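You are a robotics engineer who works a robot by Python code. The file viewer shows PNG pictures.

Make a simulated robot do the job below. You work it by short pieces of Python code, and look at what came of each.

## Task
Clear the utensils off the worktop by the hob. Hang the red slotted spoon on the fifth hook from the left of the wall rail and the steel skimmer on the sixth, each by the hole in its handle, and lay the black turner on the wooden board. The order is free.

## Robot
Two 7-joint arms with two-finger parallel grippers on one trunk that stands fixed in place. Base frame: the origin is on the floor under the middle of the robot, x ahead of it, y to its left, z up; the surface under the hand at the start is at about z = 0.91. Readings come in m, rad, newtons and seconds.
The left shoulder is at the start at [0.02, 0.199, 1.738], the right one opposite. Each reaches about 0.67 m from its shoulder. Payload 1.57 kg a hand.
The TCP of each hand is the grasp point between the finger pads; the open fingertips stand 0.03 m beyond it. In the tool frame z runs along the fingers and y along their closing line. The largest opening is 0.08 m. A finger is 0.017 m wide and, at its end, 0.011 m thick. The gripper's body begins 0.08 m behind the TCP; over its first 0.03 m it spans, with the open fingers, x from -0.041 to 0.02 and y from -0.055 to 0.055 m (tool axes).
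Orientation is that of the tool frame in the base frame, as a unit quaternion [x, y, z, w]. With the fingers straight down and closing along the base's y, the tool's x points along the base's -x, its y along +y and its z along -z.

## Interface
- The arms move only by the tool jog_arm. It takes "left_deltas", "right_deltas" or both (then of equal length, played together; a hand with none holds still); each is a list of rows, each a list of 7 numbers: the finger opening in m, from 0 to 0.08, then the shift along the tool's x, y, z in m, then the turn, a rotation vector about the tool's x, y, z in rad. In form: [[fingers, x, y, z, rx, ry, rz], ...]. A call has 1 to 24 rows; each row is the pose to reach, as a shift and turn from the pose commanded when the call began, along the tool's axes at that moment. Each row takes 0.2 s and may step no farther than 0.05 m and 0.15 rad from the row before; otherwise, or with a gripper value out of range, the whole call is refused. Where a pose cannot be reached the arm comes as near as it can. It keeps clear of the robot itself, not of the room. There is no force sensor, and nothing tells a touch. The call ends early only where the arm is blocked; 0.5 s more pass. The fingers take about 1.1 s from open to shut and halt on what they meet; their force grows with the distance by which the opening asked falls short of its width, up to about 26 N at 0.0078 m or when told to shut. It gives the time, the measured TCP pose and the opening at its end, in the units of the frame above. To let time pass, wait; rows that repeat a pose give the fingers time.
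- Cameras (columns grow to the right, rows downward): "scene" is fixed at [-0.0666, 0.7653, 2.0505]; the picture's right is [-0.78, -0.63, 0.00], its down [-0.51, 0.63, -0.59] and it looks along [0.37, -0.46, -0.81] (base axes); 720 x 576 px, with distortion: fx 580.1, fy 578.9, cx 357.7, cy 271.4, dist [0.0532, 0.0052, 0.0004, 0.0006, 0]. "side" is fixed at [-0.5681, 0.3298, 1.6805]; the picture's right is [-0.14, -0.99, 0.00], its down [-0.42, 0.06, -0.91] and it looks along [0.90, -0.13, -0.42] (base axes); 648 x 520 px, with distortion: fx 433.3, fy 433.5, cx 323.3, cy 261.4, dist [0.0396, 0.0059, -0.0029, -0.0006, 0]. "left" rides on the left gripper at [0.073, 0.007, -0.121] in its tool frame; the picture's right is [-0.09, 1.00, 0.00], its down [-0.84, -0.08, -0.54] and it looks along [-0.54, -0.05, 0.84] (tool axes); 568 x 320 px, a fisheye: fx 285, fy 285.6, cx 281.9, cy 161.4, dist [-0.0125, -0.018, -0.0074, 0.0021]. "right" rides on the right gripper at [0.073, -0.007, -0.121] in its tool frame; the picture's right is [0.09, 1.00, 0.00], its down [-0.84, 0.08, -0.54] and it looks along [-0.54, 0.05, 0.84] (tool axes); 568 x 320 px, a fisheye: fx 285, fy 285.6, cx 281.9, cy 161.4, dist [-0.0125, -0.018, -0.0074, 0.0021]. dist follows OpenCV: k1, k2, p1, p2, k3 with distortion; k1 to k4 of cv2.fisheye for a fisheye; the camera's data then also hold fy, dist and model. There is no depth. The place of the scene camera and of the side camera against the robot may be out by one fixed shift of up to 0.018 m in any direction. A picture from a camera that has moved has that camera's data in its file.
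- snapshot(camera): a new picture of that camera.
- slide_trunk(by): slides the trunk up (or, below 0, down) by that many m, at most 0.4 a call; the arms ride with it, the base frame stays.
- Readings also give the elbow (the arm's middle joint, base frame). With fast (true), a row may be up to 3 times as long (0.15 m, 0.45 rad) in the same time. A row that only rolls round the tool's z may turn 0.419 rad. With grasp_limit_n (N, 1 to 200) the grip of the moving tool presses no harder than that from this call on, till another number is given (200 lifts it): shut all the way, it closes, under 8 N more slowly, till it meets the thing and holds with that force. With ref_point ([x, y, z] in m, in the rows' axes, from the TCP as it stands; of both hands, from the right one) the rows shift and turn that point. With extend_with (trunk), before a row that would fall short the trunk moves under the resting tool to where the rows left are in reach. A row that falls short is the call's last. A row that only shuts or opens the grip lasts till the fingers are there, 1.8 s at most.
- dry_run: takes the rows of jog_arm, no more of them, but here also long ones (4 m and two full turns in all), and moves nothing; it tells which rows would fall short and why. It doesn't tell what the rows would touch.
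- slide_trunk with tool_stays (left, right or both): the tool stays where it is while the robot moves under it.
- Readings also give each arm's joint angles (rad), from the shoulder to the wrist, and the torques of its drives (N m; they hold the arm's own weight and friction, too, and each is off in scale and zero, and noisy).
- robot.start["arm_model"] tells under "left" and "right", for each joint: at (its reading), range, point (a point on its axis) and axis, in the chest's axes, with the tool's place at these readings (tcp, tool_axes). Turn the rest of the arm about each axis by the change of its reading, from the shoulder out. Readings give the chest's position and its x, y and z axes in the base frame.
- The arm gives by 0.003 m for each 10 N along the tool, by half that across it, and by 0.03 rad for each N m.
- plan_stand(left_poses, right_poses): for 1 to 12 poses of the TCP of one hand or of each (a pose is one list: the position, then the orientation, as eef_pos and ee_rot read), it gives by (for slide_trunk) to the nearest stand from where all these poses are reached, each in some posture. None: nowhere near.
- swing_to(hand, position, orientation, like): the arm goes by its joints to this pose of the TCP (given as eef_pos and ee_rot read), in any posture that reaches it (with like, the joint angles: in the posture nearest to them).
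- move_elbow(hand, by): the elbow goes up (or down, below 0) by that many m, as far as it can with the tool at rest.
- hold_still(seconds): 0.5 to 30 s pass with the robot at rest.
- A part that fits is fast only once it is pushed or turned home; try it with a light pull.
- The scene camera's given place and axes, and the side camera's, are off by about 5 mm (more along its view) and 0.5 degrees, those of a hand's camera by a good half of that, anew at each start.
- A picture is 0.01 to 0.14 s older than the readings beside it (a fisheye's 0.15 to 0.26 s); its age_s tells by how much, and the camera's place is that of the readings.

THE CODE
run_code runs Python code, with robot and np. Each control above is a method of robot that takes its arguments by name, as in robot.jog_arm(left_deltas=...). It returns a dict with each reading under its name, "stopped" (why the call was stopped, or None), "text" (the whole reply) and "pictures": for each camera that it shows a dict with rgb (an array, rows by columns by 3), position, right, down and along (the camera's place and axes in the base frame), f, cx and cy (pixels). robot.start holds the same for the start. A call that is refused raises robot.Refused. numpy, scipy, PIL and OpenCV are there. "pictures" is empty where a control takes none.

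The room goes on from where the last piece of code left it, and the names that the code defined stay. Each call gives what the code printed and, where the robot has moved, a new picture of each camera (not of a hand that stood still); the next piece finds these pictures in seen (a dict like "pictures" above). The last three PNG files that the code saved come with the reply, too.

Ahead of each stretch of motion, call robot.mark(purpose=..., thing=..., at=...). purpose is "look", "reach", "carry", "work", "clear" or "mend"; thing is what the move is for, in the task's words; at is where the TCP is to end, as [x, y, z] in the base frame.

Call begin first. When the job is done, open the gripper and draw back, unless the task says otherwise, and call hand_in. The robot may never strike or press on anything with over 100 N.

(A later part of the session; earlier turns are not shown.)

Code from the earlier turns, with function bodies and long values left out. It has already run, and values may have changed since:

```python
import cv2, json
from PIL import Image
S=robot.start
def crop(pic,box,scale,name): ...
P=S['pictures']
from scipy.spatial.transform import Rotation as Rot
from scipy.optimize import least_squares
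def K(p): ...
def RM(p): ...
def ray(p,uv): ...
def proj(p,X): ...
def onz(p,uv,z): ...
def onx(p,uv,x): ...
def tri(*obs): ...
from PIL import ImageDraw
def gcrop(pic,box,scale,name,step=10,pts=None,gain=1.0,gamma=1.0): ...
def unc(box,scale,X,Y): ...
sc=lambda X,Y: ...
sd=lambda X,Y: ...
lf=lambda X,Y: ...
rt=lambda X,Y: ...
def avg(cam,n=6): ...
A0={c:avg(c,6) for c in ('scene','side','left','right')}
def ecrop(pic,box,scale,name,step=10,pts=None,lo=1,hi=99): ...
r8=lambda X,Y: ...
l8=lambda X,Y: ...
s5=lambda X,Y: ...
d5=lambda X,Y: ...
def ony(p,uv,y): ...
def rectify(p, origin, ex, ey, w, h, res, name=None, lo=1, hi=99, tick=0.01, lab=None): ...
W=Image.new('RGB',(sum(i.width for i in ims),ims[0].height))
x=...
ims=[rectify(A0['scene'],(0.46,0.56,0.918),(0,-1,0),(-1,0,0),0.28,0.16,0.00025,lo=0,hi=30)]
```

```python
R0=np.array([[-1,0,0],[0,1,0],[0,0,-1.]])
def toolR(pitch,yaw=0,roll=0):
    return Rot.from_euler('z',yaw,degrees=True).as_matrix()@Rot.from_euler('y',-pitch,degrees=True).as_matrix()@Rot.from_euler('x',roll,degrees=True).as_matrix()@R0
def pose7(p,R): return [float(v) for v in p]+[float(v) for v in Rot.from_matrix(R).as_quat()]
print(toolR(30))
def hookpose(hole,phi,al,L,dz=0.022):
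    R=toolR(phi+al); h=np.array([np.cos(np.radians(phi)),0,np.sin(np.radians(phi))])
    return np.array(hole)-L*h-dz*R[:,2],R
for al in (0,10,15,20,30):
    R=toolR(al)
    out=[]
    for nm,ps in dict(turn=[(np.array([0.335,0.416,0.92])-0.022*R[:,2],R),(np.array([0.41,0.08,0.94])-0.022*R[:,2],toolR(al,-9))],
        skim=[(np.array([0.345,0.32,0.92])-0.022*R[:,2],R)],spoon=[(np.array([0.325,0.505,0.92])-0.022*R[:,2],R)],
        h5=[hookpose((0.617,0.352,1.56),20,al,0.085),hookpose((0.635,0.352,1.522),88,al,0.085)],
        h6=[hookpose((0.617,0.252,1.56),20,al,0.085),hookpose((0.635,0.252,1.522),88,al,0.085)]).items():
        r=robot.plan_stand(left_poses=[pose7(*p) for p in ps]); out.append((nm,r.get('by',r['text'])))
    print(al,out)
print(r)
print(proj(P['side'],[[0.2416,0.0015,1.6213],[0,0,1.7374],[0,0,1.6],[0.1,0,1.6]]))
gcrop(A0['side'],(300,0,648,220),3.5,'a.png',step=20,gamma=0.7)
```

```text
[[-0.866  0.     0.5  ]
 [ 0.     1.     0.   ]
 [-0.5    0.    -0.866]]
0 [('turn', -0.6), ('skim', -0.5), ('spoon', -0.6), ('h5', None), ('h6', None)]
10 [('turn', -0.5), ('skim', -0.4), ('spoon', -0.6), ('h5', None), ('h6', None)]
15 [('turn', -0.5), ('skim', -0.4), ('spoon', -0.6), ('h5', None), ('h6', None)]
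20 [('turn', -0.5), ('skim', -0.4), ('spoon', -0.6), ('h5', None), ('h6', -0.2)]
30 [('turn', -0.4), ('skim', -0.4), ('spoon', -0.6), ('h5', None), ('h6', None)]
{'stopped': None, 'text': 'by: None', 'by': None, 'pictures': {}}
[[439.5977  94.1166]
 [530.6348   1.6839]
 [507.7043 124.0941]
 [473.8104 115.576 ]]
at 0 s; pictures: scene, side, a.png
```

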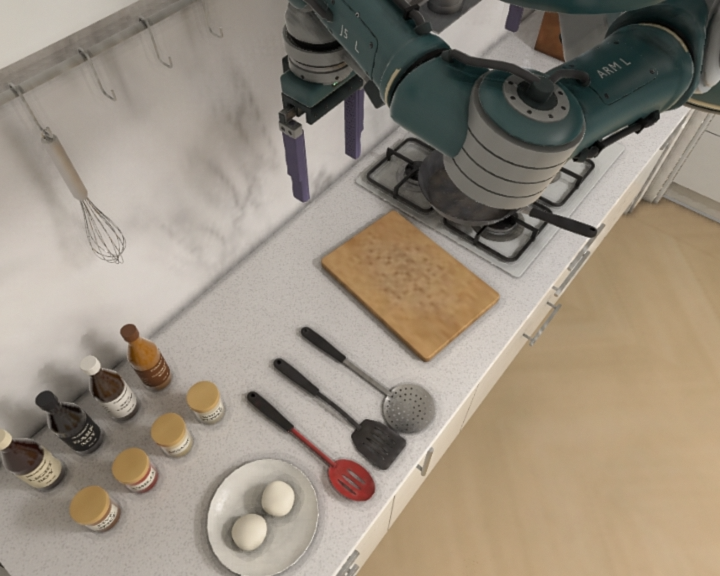

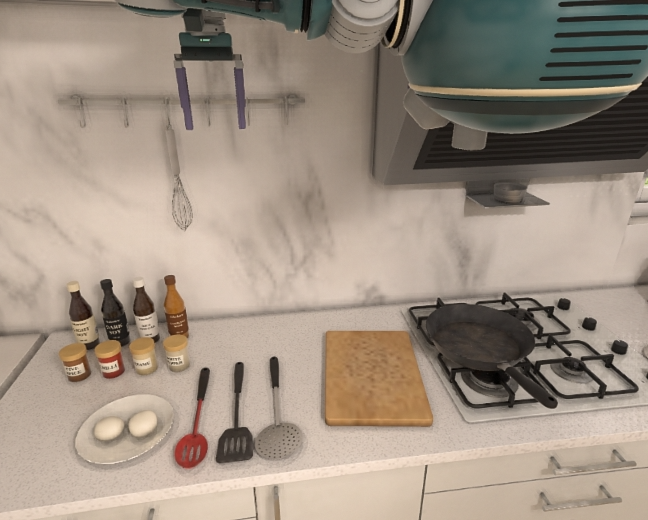

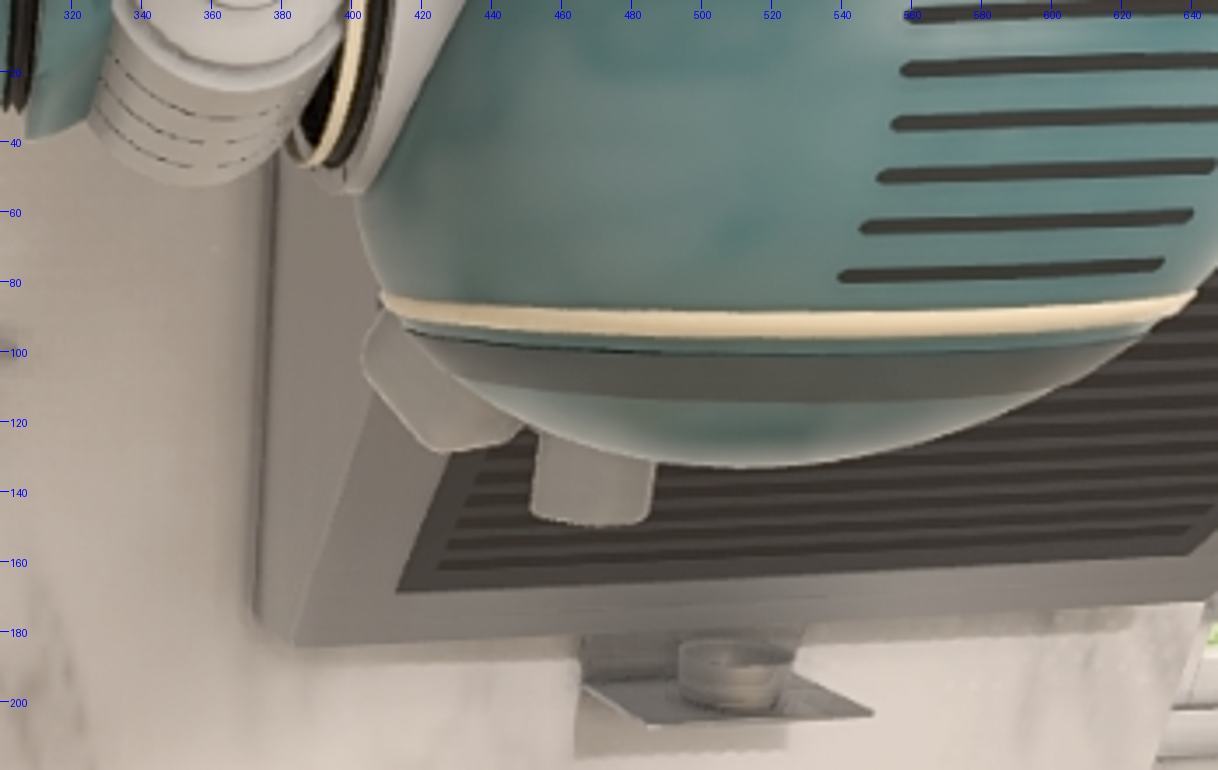

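```python
AM=S['arm_model']
def fk(q,side='left',full=False):
    m=AM[side]; T=np.eye(4); pts=[]
    for i in range(7):
        a=np.array(m['axis'][i]);a/=np.linalg.norm(a);p=np.array(m['point'][i])
        pts.append((T@np.r_[p,1])[:3])
        Ri=Rot.from_rotvec(a*(q[i]-m['at'][i])).as_matrix()
        Ti=np.eye(4);Ti[:3,:3]=Ri;Ti[:3,3]=p-Ri@p;T=T@Ti
    p=(T@np.r_[m['tcp'],1])[:3]; R=T[:3,:3]@np.array(m['tool_axes']).T
    return (p,R,np.array(pts)) if full else (p,R)
RNG=np.array(AM['left']['range'])
q0=np.array(AM['left']['at'])
for e in (0.035,0.2,0.4,0.6,0.8,1.0):
    q=q0.copy();q[3]=e;_,_,pp=fk(q,full=True);print(e,np.linalg.norm(pp[5]-pp[1]))
def ik(p,R,cz,qi,side='left',w=1e-3,marg=0.03):
    def f(q):
        pp,RR=fk(q,side); return np.r_[(pp+[0,0,cz]-p),0.2*Rot.from_matrix(RR@R.T).as_rotvec(),w*(q-qi)]
    lo,hi=RNG[:,0]+marg,RNG[:,1]-marg
    s=least_squares(f,np.clip(qi,lo+1e-6,hi-1e-6),bounds=(lo,hi)); return s.x,np.linalg.norm(s.fun[:6])
for al in (15,25):
  for y in (0.352,0.252):
    for cz in (1.5,1.55,1.6,1.65):
        q=q0.copy();o=[]
        for hole,phi in (((0.617,y,1.56),20),((0.62,y,1.53),40),((0.628,y,1.523),65),((0.635,y,1.522),88)):
            p,R=hookpose(hole,phi,al,0.085);q,e=ik(p,R,cz,q);o.append((round(e,4),round(q[3],2),round(q[5],2)))
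        print(al,y,cz,[tuple(map(float,t)) for t in o],q.round(2))
```

```text
0.035 0.46081061199141876
0.2 0.4629074751965412
0.4 0.4612344154604582
0.6 0.45496022133791464
0.8 0.44414789368775226
1.0 0.428906044492507
15 0.352 1.5 [(0.0086, 0.56, -1.45), (0.0, 1.35, -0.87), (0.0001, 1.47, -0.33), (0.0368, 1.33, -0.9)] [-1.12  2.51  0.28  1.33 -0.55 -0.9   2.97]
15 0.352 1.55 [(0.0, 0.75, -1.2), (0.0, 1.43, -0.62), (0.0001, 1.43, -0.47), (0.0619, 1.41, -0.93)] [-1.12  2.54  0.2   1.41 -0.5  -0.93  2.97]
15 0.352 1.6 [(0.0, 0.98, -1.05), (0.0, 1.46, -0.5), (0.0104, 1.41, 0.73), (0.0888, 1.44, 0.91)] [-1.12  2.54  0.11  1.44  2.56  0.91 -0.03]
15 0.352 1.65 [(0.0, 1.1, -0.91), (0.0001, 1.45, -0.3), (0.0444, 1.5, -0.7), (0.1207, 1.52, -0.89)] [-1.12  2.54  0.12  1.52 -0.48 -0.89  2.97]
15 0.252 1.5 [(0.0119, 0.98, -1.44), (0.0, 1.55, -0.98), (0.0, 1.67, -0.68), (0.0406, 1.51, -0.93)] [-1.12  2.54  0.46  1.51 -0.47 -0.93  2.75]
15 0.252 1.55 [(0.0, 1.06, -1.24), (0.0, 1.63, -0.83), (0.0, 1.63, -0.75), (0.0666, 1.56, -0.93)] [-1.12  2.54  0.38  1.56 -0.48 -0.93  2.79]
15 0.252 1.6 [(0.0, 1.23, -1.02), (0.0, 1.66, -0.69), (0.0198, 1.64, -0.78), (0.0951, 1.6, -0.92)] [-1.12  2.54  0.32  1.6  -0.49 -0.92  2.83]
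15 0.252 1.65 [(0.0, 1.33, -0.9), (0.0, 1.65, -0.56), (0.051, 1.66, -0.75), (0.1256, 1.64, -0.89)] [-1.12  2.54  0.27  1.64 -0.49 -0.89  2.85]
25 0.352 1.5 [(0.0, 0.97, -1.08), (0.0, 1.54, -0.58), (0.0001, 1.47, -0.58), (0.0604, 1.38, -1.05)] [-1.12  2.53  0.23  1.38 -0.52 -1.05  2.97]
25 0.352 1.55 [(0.0, 1.18, -0.94), (0.0, 1.59, -0.5), (0.0072, 1.44, -0.83), (0.0864, 1.45, -1.05)] [-1.12  2.54  0.18  1.45 -0.51 -1.05  2.97]
25 0.352 1.6 [(0.0, 1.31, -0.81), (0.0001, 1.59, -0.37), (0.0349, 1.51, -0.87), (0.1148, 1.51, -1.03)] [-1.12  2.54  0.14  1.51 -0.5  -1.03  2.97]
25 0.352 1.65 [(0.0, 1.39, -0.67), (0.0001, 1.54, -0.34), (0.0661, 1.56, -0.86), (0.1451, 1.55, -1.0)] [-1.12  2.54  0.11  1.55 -0.49 -1.    2.97]
25 0.252 1.5 [(0.0, 1.22, -1.06), (0.0, 1.74, -0.79), (0.0, 1.67, -0.86), (0.0643, 1.53, -1.05)] [-1.12  2.54  0.41  1.53 -0.54 -1.05  2.81]
25 0.252 1.55 [(0.0, 1.4, -0.94), (0.0, 1.79, -0.75), (0.0115, 1.65, -0.96), (0.0906, 1.58, -1.05)] [-1.12  2.54  0.34  1.58 -0.54 -1.05  2.84]
25 0.252 1.6 [(0.0, 1.52, -0.85), (0.0, 1.78, -0.68), (0.0406, 1.68, -0.93), (0.1192, 1.63, -1.03)] [-1.12  2.54  0.29  1.63 -0.54 -1.03  2.86]
25 0.252 1.65 [(0.0, 1.59, -0.78), (0.0, 1.74, -0.66), (0.072, 1.7, -0.89), (0.1495, 1.66, -0.99)] [-1.12  2.54  0.24  1.66 -0.54 -0.99  2.88]
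at 0 s; pictures: none, as the robot has not moved
```

```python
rng=np.random.default_rng(0)
def ikm(p,R,cz,n=25,side='left'):
    sols=[]
    for _ in range(n):
        qi=RNG[:,0]+rng.random(7)*(RNG[:,1]-RNG[:,0])
        q,e=ik(p,R,cz,qi,side,w=1e-4)
        if e<1e-3:
            m=np.min(np.minimum(q-RNG[:,0],RNG[:,1]-q)); sols.append((m,q))
    sols.sort(key=lambda t:-t[0]); return sols
al=20
for nm,(p,R),cz in [('turn',(np.array([0.335,0.416,0.92])-0.022*toolR(al)[:,2],toolR(al)),1.26),
                    ('h5a',hookpose((0.617,0.352,1.56),20,al,0.085),1.55),('h5b',hookpose((0.635,0.352,1.522),88,al,0.085),1.55)]:
    print(nm)
    for m,q in ikm(p,R,cz,16)[:7]: print('  ',round(m,2),q.round(2),(fk(q,full=True)[2][3]+[0,0,cz]).round(3))
for cz in (1.5,1.55):
  for y in (0.352,0.252):
    for nm,(p,R) in (('a',hookpose((0.617,y,1.56),20,al,0.085)),('b',hookpose((0.635,y,1.522),88,al,0.085))):
        print(y,nm,robot.plan_stand(left_poses=[pose7(p,R)])['by'])
  break
```

```text
turn
   0.31 [-0.84  1.91  0.07  1.7   1.58 -0.42  0.36] [0.098 0.424 1.295]
   0.27 [ 0.16  0.45  0.53  1.7   0.49 -1.74 -0.41] [0.075 0.316 1.057]
   0.17 [ 1.57  1.49 -2.08  1.7  -1.77  0.73 -2.83] [0.063 0.435 1.247]
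   0.16 [ 0.93  1.5  -1.39  1.7  -1.8   0.78 -2.85] [0.058 0.435 1.237]
   0.15 [ 0.69  1.49 -1.14  1.7  -1.81  0.8  -2.85] [0.056 0.435 1.234]
   0.14 [ 1.88  0.26  2.43  1.7  -1.37 -0.74 -2.07] [0.242 0.276 1.31 ]
   0.04 [-1.11  1.7   0.54  1.7  -1.72  0.65 -2.81] [0.071 0.434 1.26 ]
h5a
   0.34 [ 2.2  -0.06  2.04  1.    1.36  1.14  2.23] [0.221 0.208 1.682]
   0.34 [ 1.53  0.64 -0.48  1.    0.78 -1.67 -0.01] [0.22  0.332 1.564]
   0.32 [ 1.8  -0.08  1.21  1.    2.12  1.56  2.31] [0.252 0.204 1.615]
   0.29 [ 1.97 -0.11  1.55  1.   -1.32 -1.4  -0.9 ] [0.242 0.198 1.643]
   0.21 [ 1.46  0.4   0.02  1.    0.28 -1.8  -0.24] [0.241 0.293 1.552]
   0.03 [ 1.46  0.42 -0.01  1.   -2.83  1.8   2.92] [0.24  0.296 1.552]
   0.03 [-1.12  2.3   1.49  1.    1.58 -1.25  0.16] [0.182 0.36  1.626]
h5b
   0.45 [ 0.93  0.49 -0.65  0.49  0.52  0.59  0.3 ] [0.208 0.297 1.437]
   0.45 [ 1.1   0.11  1.43  0.49 -1.98  0.89  0.8 ] [0.231 0.251 1.446]
   0.45 [ 1.06  0.12  1.28  0.49  1.3  -0.85 -2.33] [0.228 0.252 1.442]
   0.45 [ 0.98  0.16  0.92  0.49  1.67 -0.76 -2.31] [0.222 0.257 1.433]
   0.45 [ 1.02  0.55 -1.11  0.49  1.05  0.66  0.17] [0.21  0.304 1.447]
   0.45 [ 1.04  0.56 -1.2   0.49  1.14  0.68  0.16] [0.211 0.305 1.449]
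   0.45 [ 1.09  0.57 -1.39  0.49  1.31  0.72  0.14] [0.213 0.306 1.454]
0.352 a 0.0
0.352 b -0.4
0.252 a 0.0
0.252 b -0.4
at 0 s; pictures: scene, side
```

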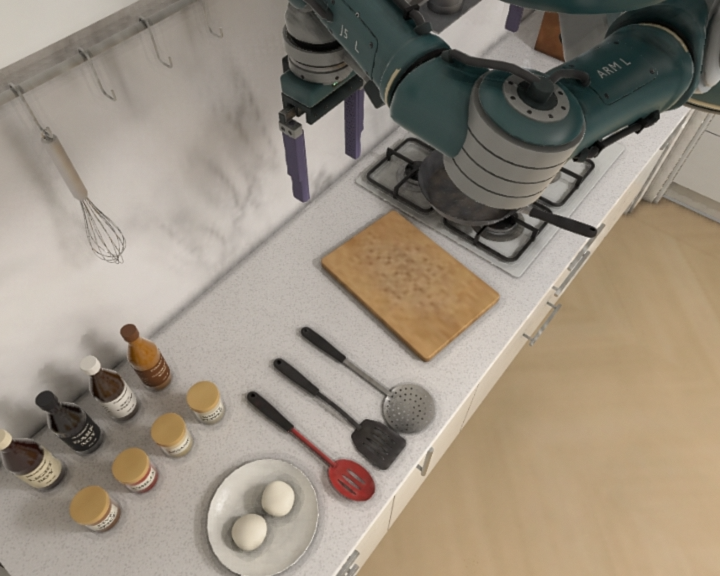

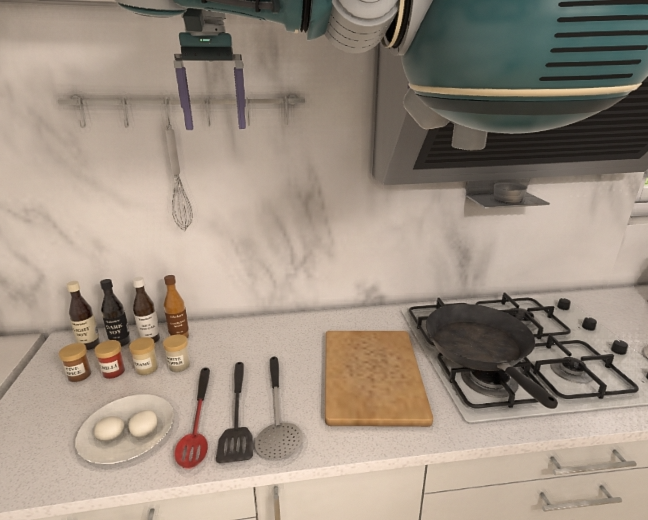

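```python
from scipy.spatial.transform import Slerp
ST={'p':np.array(S['left_eef_pos']),'R':Rot.from_quat(S['left_ee_rot']).as_matrix(),'g':0.08,'r':S}
def meas(r): return np.array(r['left_eef_pos']),Rot.from_quat(r['left_ee_rot']).as_matrix()
def torows(poses,p0=None,Rb=None):
    p0=ST['p'] if p0 is None else p0; Rb=ST['R'] if Rb is None else Rb
    return [[float(g)]+[float(v) for v in Rb.T@(p-p0)]+[float(v) for v in Rot.from_matrix(Rb.T@R).as_rotvec()] for g,p,R in poses]
def rep(r):
    p,R=meas(r)
    print('t',r['clock'],'stopped',r['stopped'],'p',p,'eul(roll,-pitch,yaw)',Rot.from_matrix(R@R0.T).as_euler('xyz',degrees=True).round(2),'gap',r['left_finger_gap'],'cz',r['chest position'][2])
    print('   q',r['left_joint angles'],'tau',r['left_joint torques'],'elbow',r['left_elbow'])
    print('   cmd-meas',(ST['p']-p)*1000,'mm',np.degrees(Rot.from_matrix(ST['R']@R.T).as_rotvec()).round(2),'deg')
def jog(poses,**kw):
    r=robot.jog_arm(left_deltas=torows(poses),**kw)
    ST['r']=r
    if r['stopped'] is None: ST['g'],ST['p'],ST['R']=poses[-1][0],np.array(poses[-1][1]),np.array(poses[-1][2])
    else:
        print('STOPPED',r['text']); ST['p'],ST['R']=meas(r)
    rep(r); return r
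def dry(poses):
    r=robot.dry_run(left_deltas=torows(poses)); print(r['text']); return r
al=10;Rg=toolR(al);up=np.array([0,0,1.])
pg=np.array([0.335,0.416,0.92])-0.022*Rg[:,2]+0.4*up
Rb=toolR(al,-9);pb=np.array([0.415,0.09,0.94])-0.022*Rb[:,2]+0.4*up
r=dry([(0.05,pg+0.12*up,Rg),(0.05,pg,Rg),(0.0,pg+0.07*up,Rg),(0.0,pb+0.05*up,Rb),(0.0,pb,Rb)])
print(r.keys())
for nm,p,R in (('pre',pg+0.12*up,Rg),('g',pg,Rg),('b',pb,Rb)):
    for qi in ([0.6,0.9,-0.6,1.6,1.2,-1.4,0],[0.3,1.2,-0.3,1.7,1.5,-1.4,0.2],q0):
        q,e=ik(p,R,1.7374,np.array(qi,float)); print(nm,q.round(2),round(e,4),(fk(q,full=True)[2][3]+[0,0,1.3374]).round(3))
```

```text
left hand would fall short: row 2, 3, 4, 5 (row 2: the arm would meet the robot's body; short by 0.075 m and 0.0 rad; another posture of the arm reaches the last pose; with extend_with the robot looks for a place from which the rows are in reach)
dict_keys(['stopped', 'text', 'left hand would fall short', 'pictures'])
pre [ 0.46  1.31 -0.51  1.61  1.31 -1.37  0.17] 0.0 [0.073 0.427 1.281]
pre [ 0.37  1.26 -0.36  1.61  1.25 -1.43  0.15] 0.0 [0.073 0.424 1.269]
pre [-0.96  1.83  0.53  1.61  1.67 -0.95  0.2 ] 0.0 [0.093 0.427 1.361]
g [ 0.34  1.05 -0.58  1.3   1.12 -1.11  0.03] 0.0 [0.085 0.399 1.221]
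g [ 0.31  1.02 -0.51  1.3   1.09 -1.14  0.02] 0.0 [0.084 0.396 1.216]
g [ 0.22  0.88 -0.22  1.3   0.92 -1.28 -0.08] 0.0 [0.079 0.38  1.19 ]
b [ 0.78  0.22 -0.94  1.23  0.63 -1.46  0.57] 0.0 [0.199 0.231 1.179]
b [ 0.78  0.22 -0.94  1.23  0.63 -1.46  0.58] 0.0 [0.199 0.231 1.179]
b [-1.12  2.54  0.52  1.96  1.34 -0.41  1.22] 0.1263 [0.214 0.324 1.405]
at 0 s; pictures: scene, side
```

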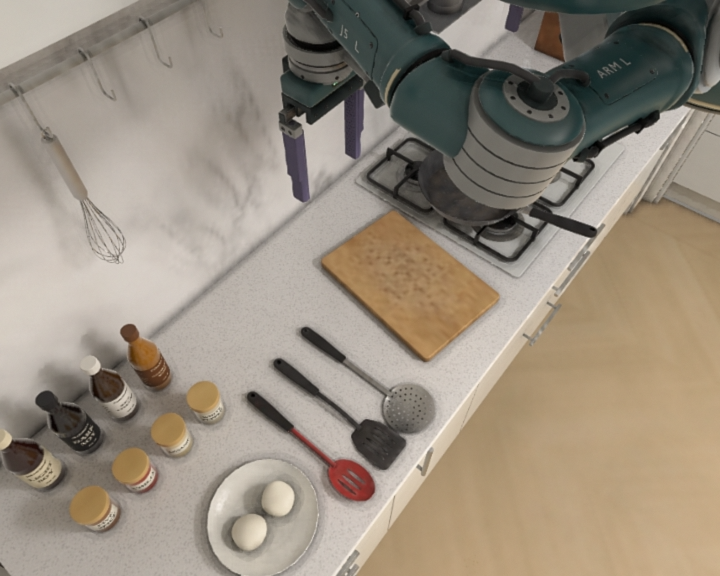

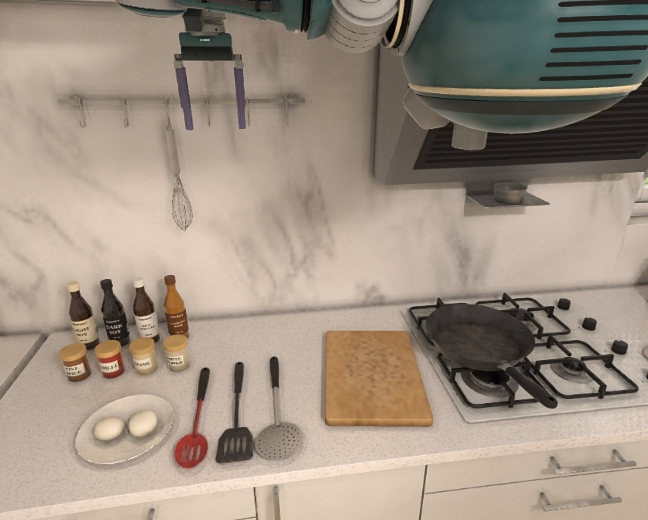

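```python
robot.mark(purpose="reach",thing="black turner",at=[0.331,0.416,0.945])
r=robot.slide_trunk(by=-0.4); ST['p'],ST['R']=meas(r); rep(r)
A1={c:avg(c,4) for c in ('left','right')}
Image.fromarray(A1['left']['rgb']).resize((1420,800),Image.BICUBIC).save('a.png')
```

```text
t 5.6 stopped None p [0.2717 0.4006 1.1962] eul(roll,-pitch,yaw) [0.   0.11 0.11] gap 0.0798 cz 1.3377
   q [-0.36, 1.676, 0.553, 1.792, 1.71, -1.735, 0.279] tau [3.4, 6.84, 4.31, -0.52, -0.05, 0.09, -0.06] elbow [0.0547, 0.4357, 1.3669]
   cmd-meas [0. 0. 0.] mm [0. 0. 0.] deg
at 6 s; pictures: scene, right, left, side, a.png
```

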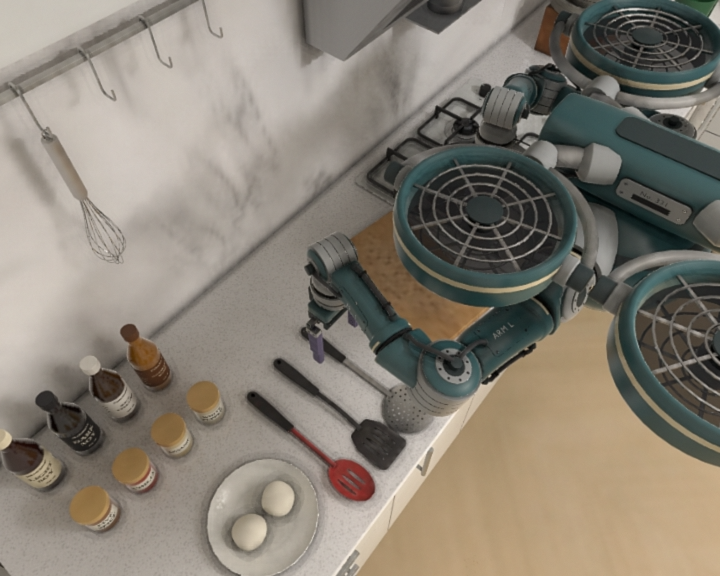

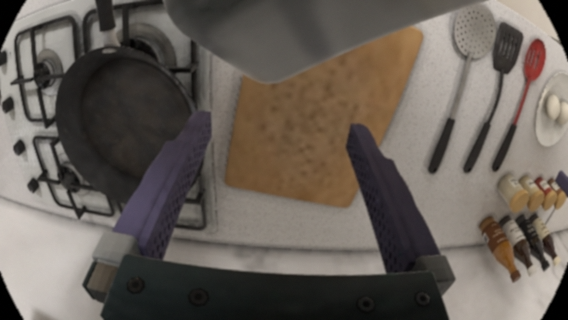

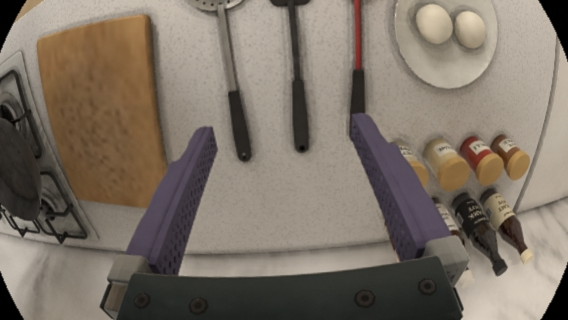

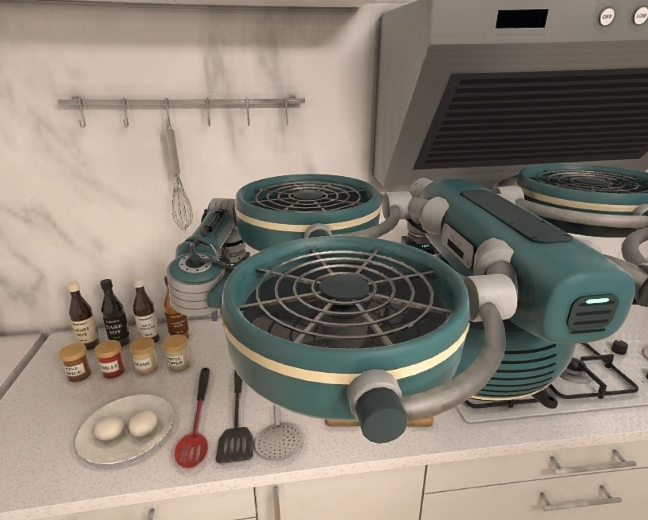

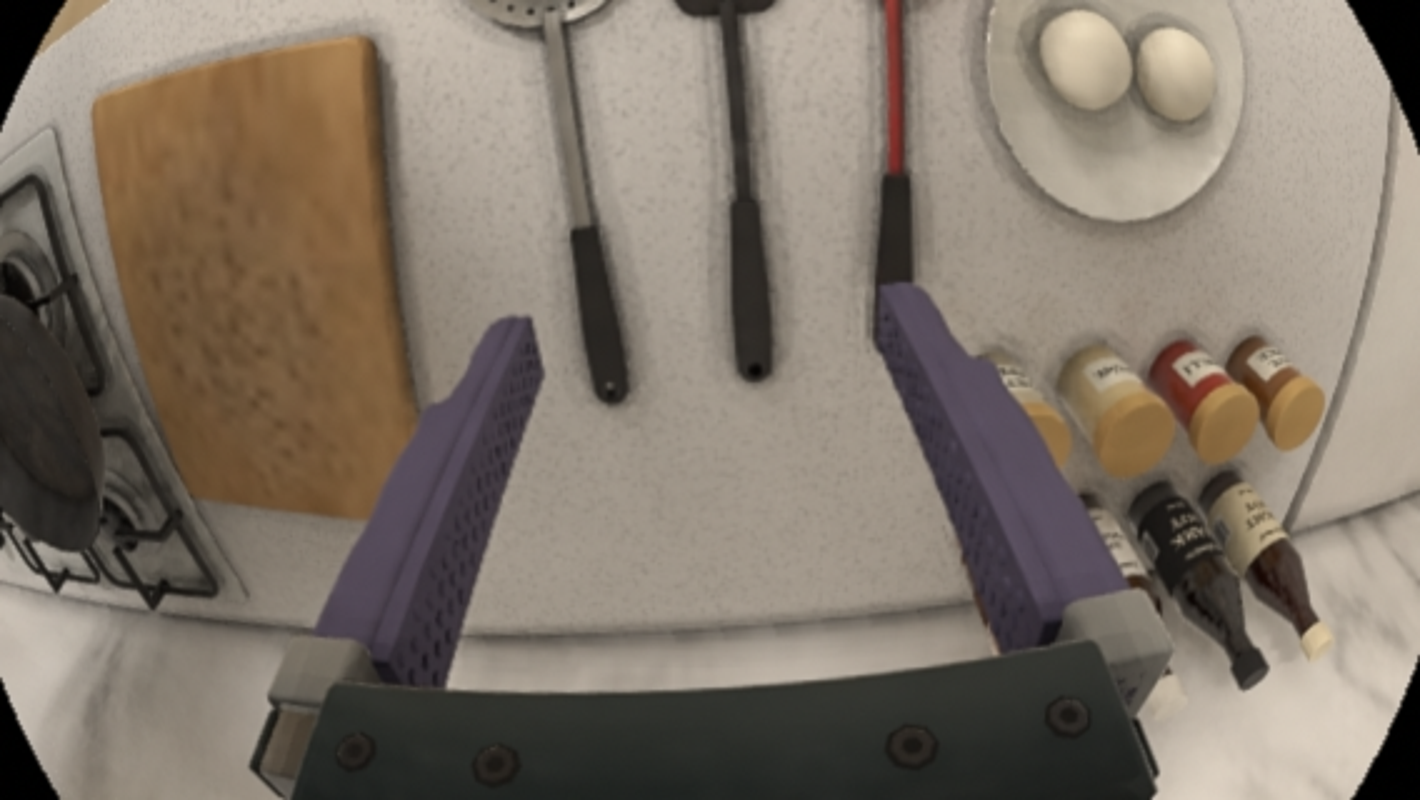

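```python
A1['scene']=avg('scene',4);A1['side']=avg('side',4)
print('fan hub',tri((A1['scene'],(486,209)),(A1['side'],(311,193))))
for uv in [(395,215),(575,225),(480,146),(490,290)]: print(onz(A1['scene'],uv,1.53))
l2=lambda X,Y: unc((0,0),2.5,X,Y)
print('turn hole',tri((A1['left'],l2(755,369)),(A1['right'],(466.5,169))))
gcrop(A1['left'],(215,60,385,175),7,'a.png',gamma=0.6)
gcrop(A1['right'],(410,100,540,190),8,'b.png',gamma=0.6)
def rect_raw(p,origin,ex,ey,w,h,res):
    nx,ny=int(round(w/res)),int(round(h/res))
    gx,gy=np.meshgrid((np.arange(nx)+.5)*res,(np.arange(ny)+.5)*res)
    X=np.array(origin)+gx.reshape(-1,1)*np.array(ex)+gy.reshape(-1,1)*np.array(ey)
    uv=proj(p,X).reshape(ny,nx,2).astype(np.float32)
    return cv2.remap(p['rgb'],uv[...,0],uv[...,1],cv2.INTER_CUBIC)
ims=[rectify(p,(0.58,0.26,0.929),(0,-1,0),(-1,0,0),0.40,0.47,0.0008,tick=0.05) for p in (A0['left'],A1['left'],A1['right'])]
def hcat(ims,name):
    ims=[Image.fromarray(i) if isinstance(i,np.ndarray) else i for i in ims]
    W=Image.new('RGB',(sum(i.width for i in ims),max(i.height for i in ims)));x=0
    for i in ims: W.paste(i,(x,0)); x+=i.width
    W.save(name)
hcat(ims,'c.png')
```

```text
fan hub (array([0.1303, 0.253 , 1.4783]), [0.0026, 0.0026])
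[0.1906 0.3788 1.53  ]
[0.0181 0.2592 1.53  ]
[0.1768 0.2126 1.53  ]
[0.0458 0.4006 1.53  ]
turn hole (array([0.4272, 0.4166, 0.919 ]), [0.0009, 0.0009])
at 6 s; pictures: a.png, b.png, c.png
```

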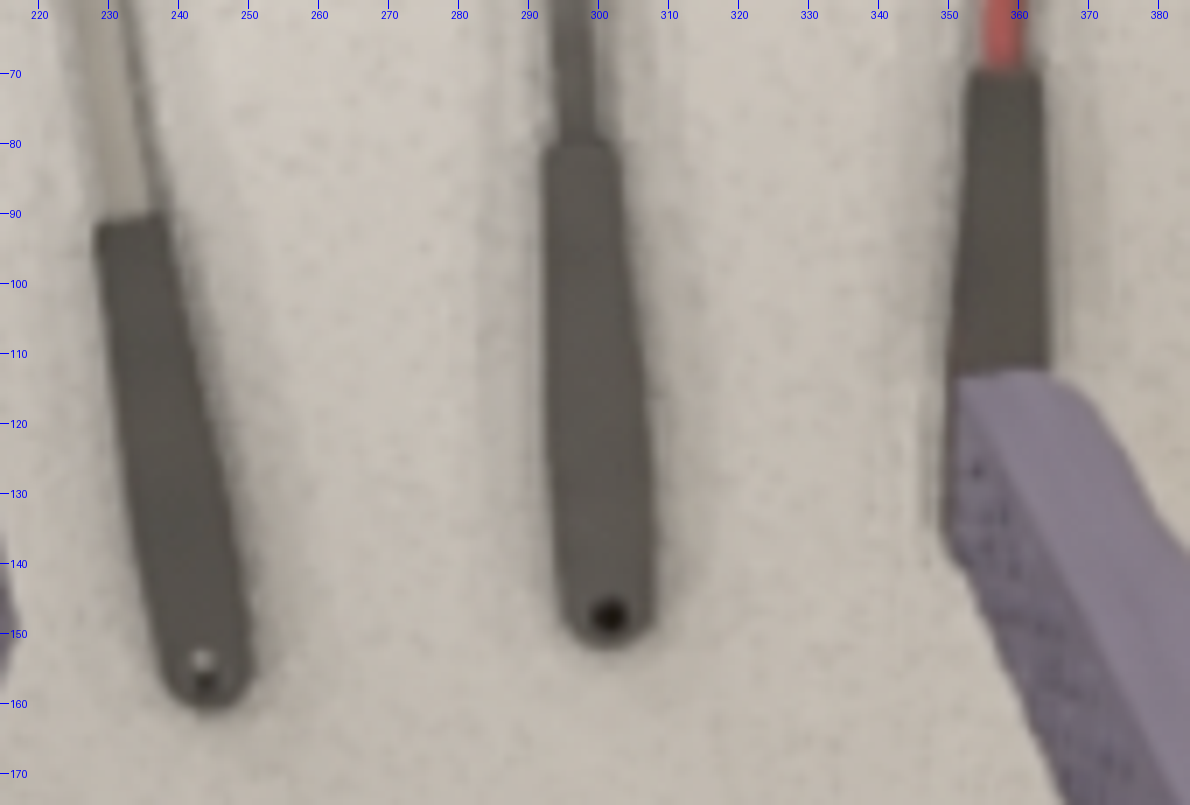

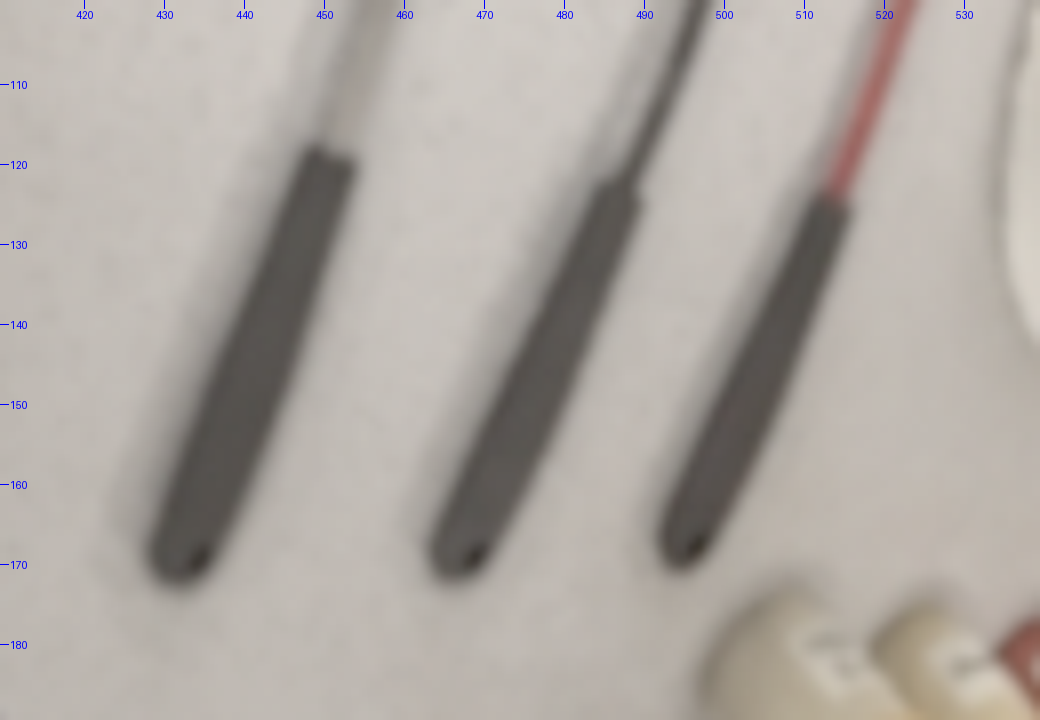

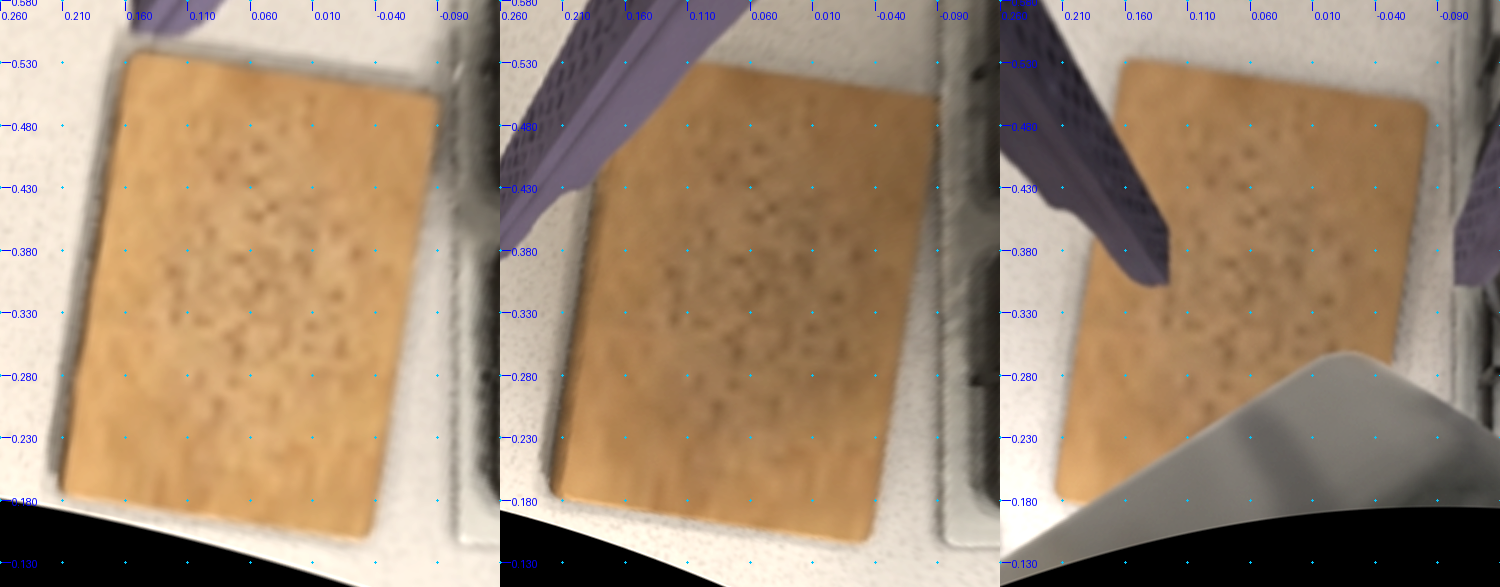

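```python
al=10;Rg=toolR(al)
pg=np.array([0.335,0.417,0.918])-0.022*Rg[:,2]
pre=pg-0.085*Rg[:,2]
qq,e=ik(pre,Rg,1.3377,np.array([0.46,1.25,-0.51,1.61,1.31,-1.37,0.17]));print(pre,qq,e)
r=robot.swing_to(hand='left',position=[float(v) for v in pre],orientation=pose7(pre,Rg)[3:],like=[float(v) for v in qq])
ST['p'],ST['R']=pre.copy(),Rg.copy(); rep(r)
A2={c:avg(c,4) for c in ('left',)}
gcrop(A2['left'],(130,0,440,260),4.5,'a.png',gamma=0.6,step=20)
```

```text
[0.3164 0.417  1.0234] [ 0.3175  1.3309 -0.534   1.6162  1.2982 -1.2071  0.1772] 3.7344454478587406e-06
t 7.5 stopped stopped (left hand): the arm was blocked (arm near the robot's body); the commanded pose is now the measured one p [0.2967 0.4325 1.0751] eul(roll,-pitch,yaw) [-1.34 -6.83  5.13] gap 0.0798 cz 1.3389
   q [-0.588, 1.679, 0.278, 1.665, 1.63, -1.131, 0.218] tau [3.52, 7.56, 4.43, -0.35, 0.08, 0.19, -0.02] elbow [0.0611, 0.4395, 1.3506]
   cmd-meas [ 19.7196 -15.5    -51.7256] mm [ 1.47 -3.11 -4.94] deg
at 8 s; pictures: scene, left, side, a.png
```

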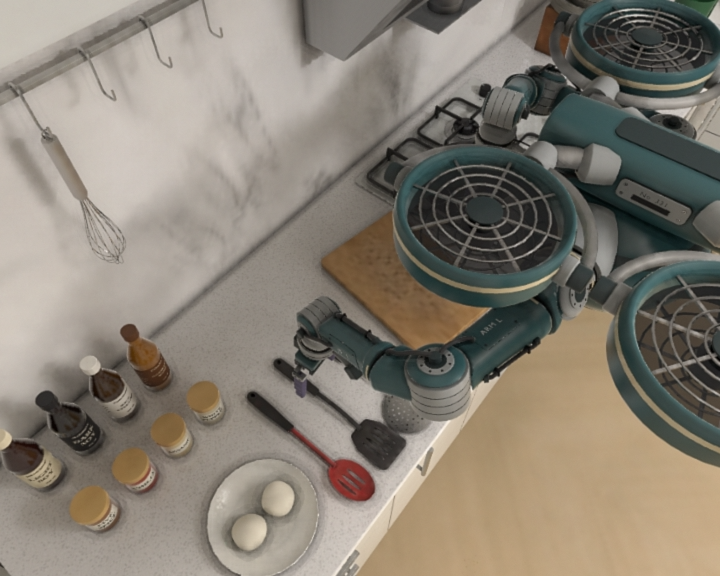

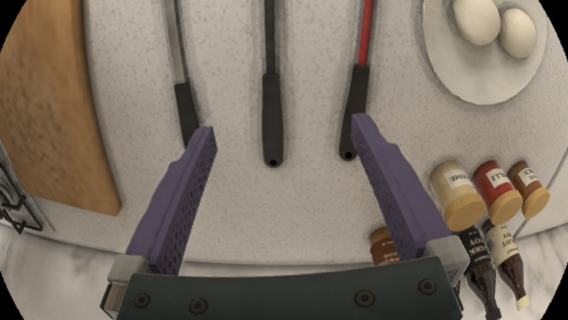

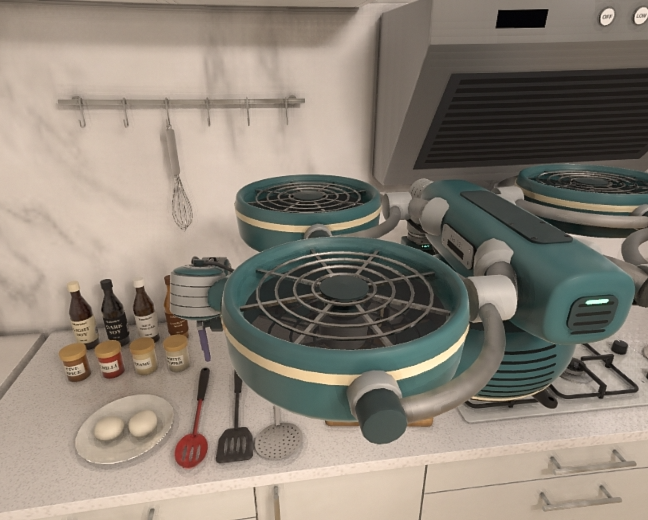

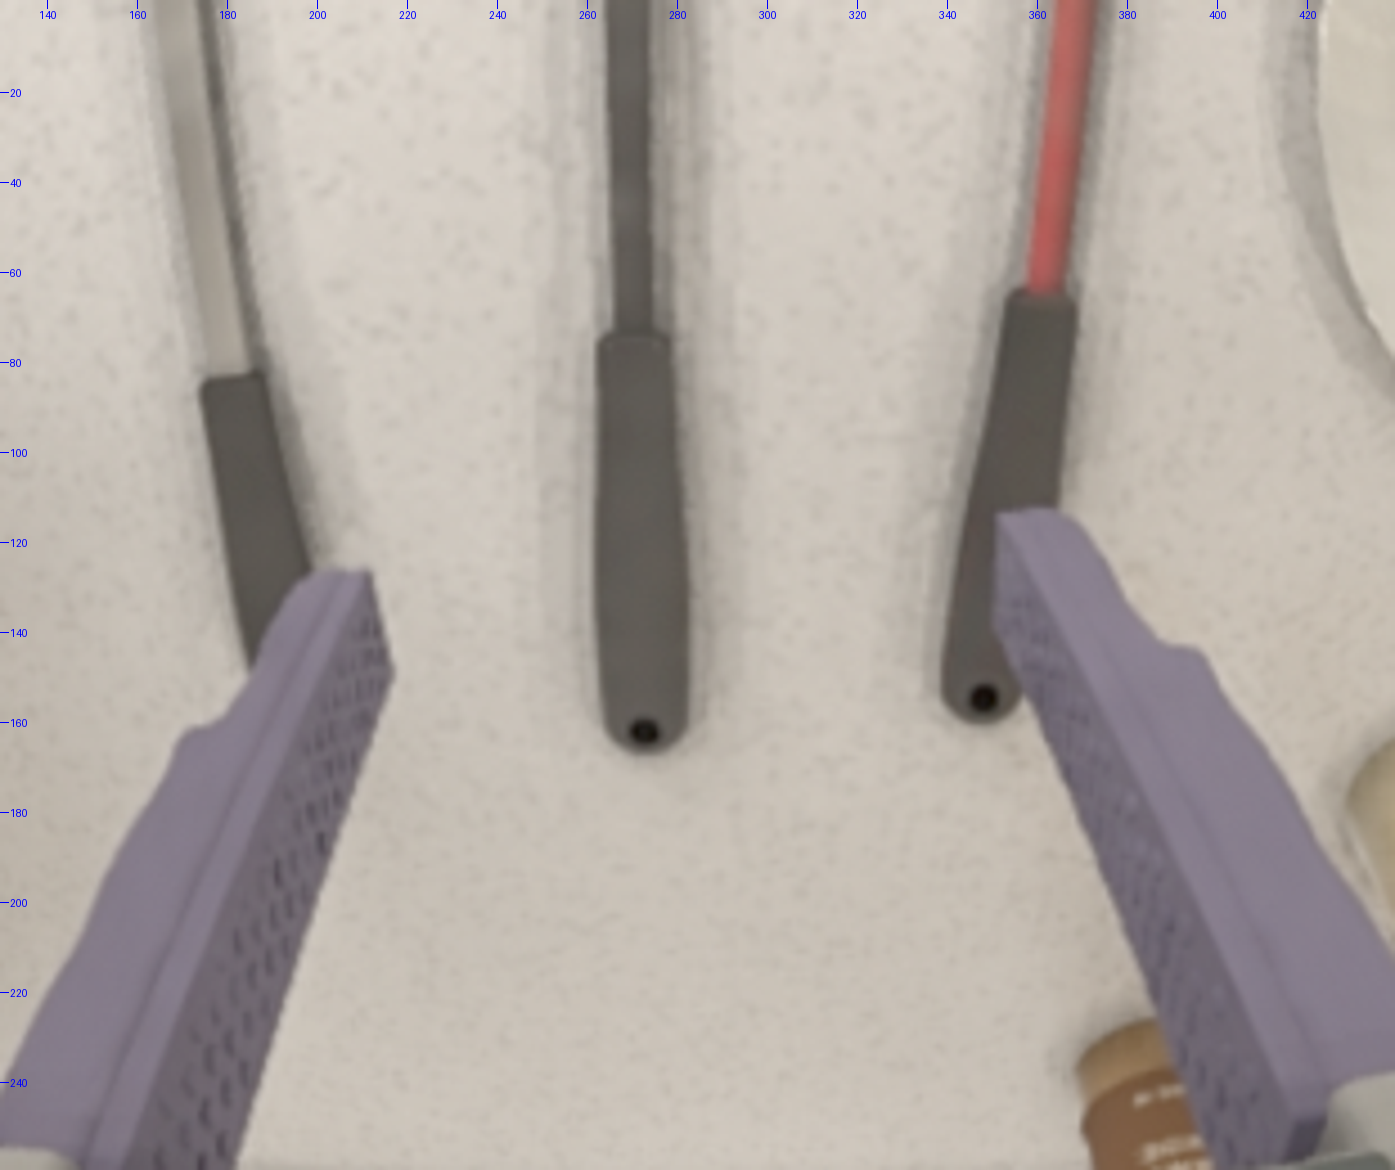

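```python
print(r['text'])
ST['p'],ST['R']=meas(r);ST['r']=r
qn=np.array(r['left_joint angles'])
print(fk(qn)[0]+[0,0,r['chest position'][2]])
dry([(0.08,pre,Rg)]);dry([(0.08,pre,Rg),(0.05,pg,Rg)]);dry([(0.05,pg,Rg)])
dry([(0.08,ST['p']+[-0.02,0,0],ST['R']),(0.08,ST['p']+[-0.02,0,-0.06],ST['R']),(0.05,pg,Rg)])
dry([(0.08,ST['p']+[-0.05,0,0],toolR(0)),(0.08,ST['p']+[-0.05,0,-0.08],toolR(0)),(0.05,pg,Rg)])
# self-motion family at pre and at the grasp
for nm,p in (('pre',pre),('g',pg)):
    print(nm)
    for m,q in ikm(p,Rg,1.3389,20): 
        if q[5]<0 and q[4]>-0.5: print('  ',round(m,2),q.round(2),(fk(q,full=True)[2][3]+[0,0,1.3389]).round(3))
```

```text
clock: 7.5
left_eef_pos: [0.2967, 0.4325, 1.0751]
left_ee_rot: [-0.044, 0.997, -0.009, 0.06]
left_finger_gap: 0.0798
left_joint angles: [-0.588, 1.679, 0.278, 1.665, 1.63, -1.131, 0.218]
left_joint torques: [3.52, 7.56, 4.43, -0.35, 0.08, 0.19, -0.02]
left_elbow: [0.0611, 0.4395, 1.3506]
right_eef_pos: [0.2416, 0.0014, 1.2209]
right_ee_rot: [-0.001, 1.0, 0.0, 0.0]
right_finger_gap: 0.0799
right_joint angles: [1.534, 0.099, -1.134, 1.88, -1.47, 1.993, -1.347]
right_joint torques: [7.07, 0.16, 3.85, -0.36, 0.04, -0.02, 0.0]
right_elbow: [0.2635, -0.1973, 1.3364]
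trunk travel left (down, up): [-0.712, 0.528]
chest position: [-0.001, -0.0, 1.3389]
chest axes: [[1.0, 0.0, 0.0], [0.0, 1.0, -0.0001], [0.0, 0.0001, 1.0]]
stopped (left hand): the arm was blocked (arm near the robot's body); the commanded pose is now the measured one
[0.2963 0.4323 1.0763]
every row is in reach
left hand would fall short: row 2 (row 2: the arm would meet the robot's body; short by 0.061 m and 0.0 rad; another posture of the arm reaches the last pose; with extend_with the robot looks for a place from which the rows are in reach)
left hand would fall short: row 1 (row 1: the arm would meet the robot's body; short by 0.063 m and 0.052 rad; another posture of the arm reaches the last pose; with extend_with the robot looks for a place from which the rows are in reach)
left hand would fall short: row 3 (row 3: the arm would meet the robot's body; short by 0.054 m and 0.052 rad; another posture of the arm reaches the last pose; with extend_with the robot looks for a place from which the rows are in reach)
left hand would fall short: row 3 (row 3: the arm would meet the robot's body; short by 0.066 m and 0.105 rad; another posture of the arm reaches the last pose; with extend_with the robot looks for a place from which the rows are in reach)
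pre
   0.56 [ 1.55  1.42 -2.    1.61  1.5  -0.95  0.23] [0.08  0.432 1.327]
   0.43 [ 0.1   0.95  0.06  1.61  0.96 -1.58 -0.  ] [0.06  0.395 1.205]
   0.37 [ 0.11  0.88  0.13  1.61  0.89 -1.64 -0.05] [0.063 0.386 1.194]
   0.33 [ 0.12  0.84  0.17  1.61  0.84 -1.68 -0.08] [0.065 0.38  1.187]
   0.26 [-0.89  2.11  0.01  1.61  2.03 -0.5   0.09] [0.132 0.404 1.396]
   0.08 [ 0.29  0.45  0.5   1.61  0.36 -1.92 -0.45] [0.102 0.315 1.145]
g
   0.95 [ 0.4   1.08 -0.69  1.28  1.17 -1.06  0.05] [0.089 0.401 1.229]
   0.73 [ 0.22  0.87 -0.21  1.28  0.91 -1.28 -0.09] [0.08  0.378 1.189]
   0.68 [ 0.21  0.81 -0.11  1.28  0.84 -1.33 -0.13] [0.08 0.37 1.18]
   0.41 [ 0.48  0.15  0.84  1.28 -0.13 -1.6  -0.84] [0.144 0.254 1.14 ]
at 8 s; pictures: scene, side
```

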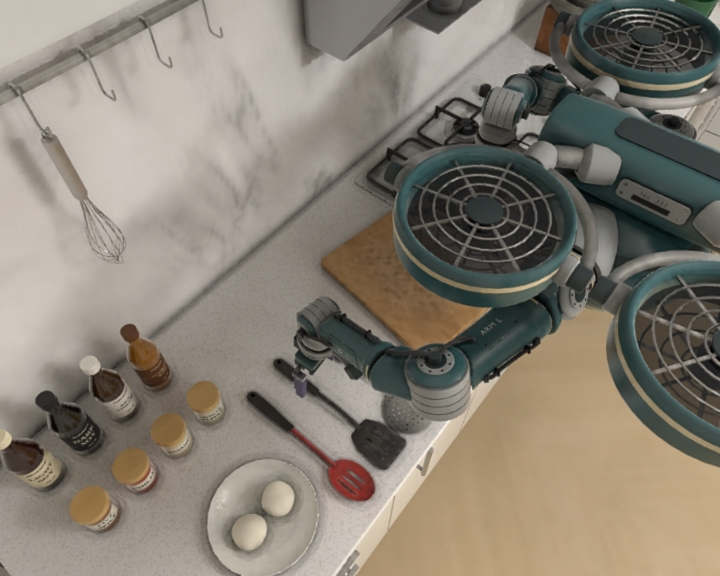

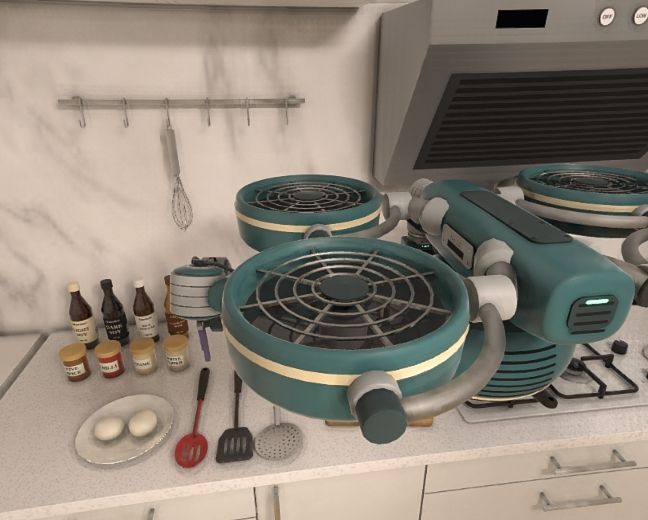

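```python
robot.mark(purpose="mend",thing="black turner",at=[float(v) for v in ST['p']])
r=robot.move_elbow(hand='left',by=-0.11); print(r['text'][-300:]); ST['p'],ST['R']=meas(r);ST['r']=r; rep(r)
dry([(0.08,pre,Rg),(0.05,pg,Rg)])
```

```text
, -1.133, 1.876, -1.466, 1.995, -1.347]
right_joint torques: [7.19, -0.44, 4.07, -0.26, -0.04, -0.02, -0.01]
right_elbow: [0.2635, -0.1973, 1.3364]
trunk travel left (down, up): [-0.712, 0.528]
chest position: [-0.0005, -0.0003, 1.3356]
chest axes: [[1.0, 0.0, 0.0], [0.0, 1.0, 0.0], [0.0, 0.0, 1.0]]
t 8.1 stopped None p [0.2966 0.4324 1.0755] eul(roll,-pitch,yaw) [-1.33 -6.83  5.02] gap 0.0798 cz 1.3356
   q [-0.614, 1.663, 0.326, 1.669, 1.616, -1.154, 0.22] tau [4.33, 6.93, 4.33, -0.43, 0.05, 0.18, -0.05] elbow [0.0588, 0.4372, 1.3443]
   cmd-meas [0. 0. 0.] mm [0. 0. 0.] deg
left hand would fall short: row 2 (row 2: the arm would meet the robot's body; short by 0.062 m and 0.0 rad; another posture of the arm reaches the last pose; with extend_with the robot looks for a place from which the rows are in reach)
at 8 s; pictures: scene, side
```

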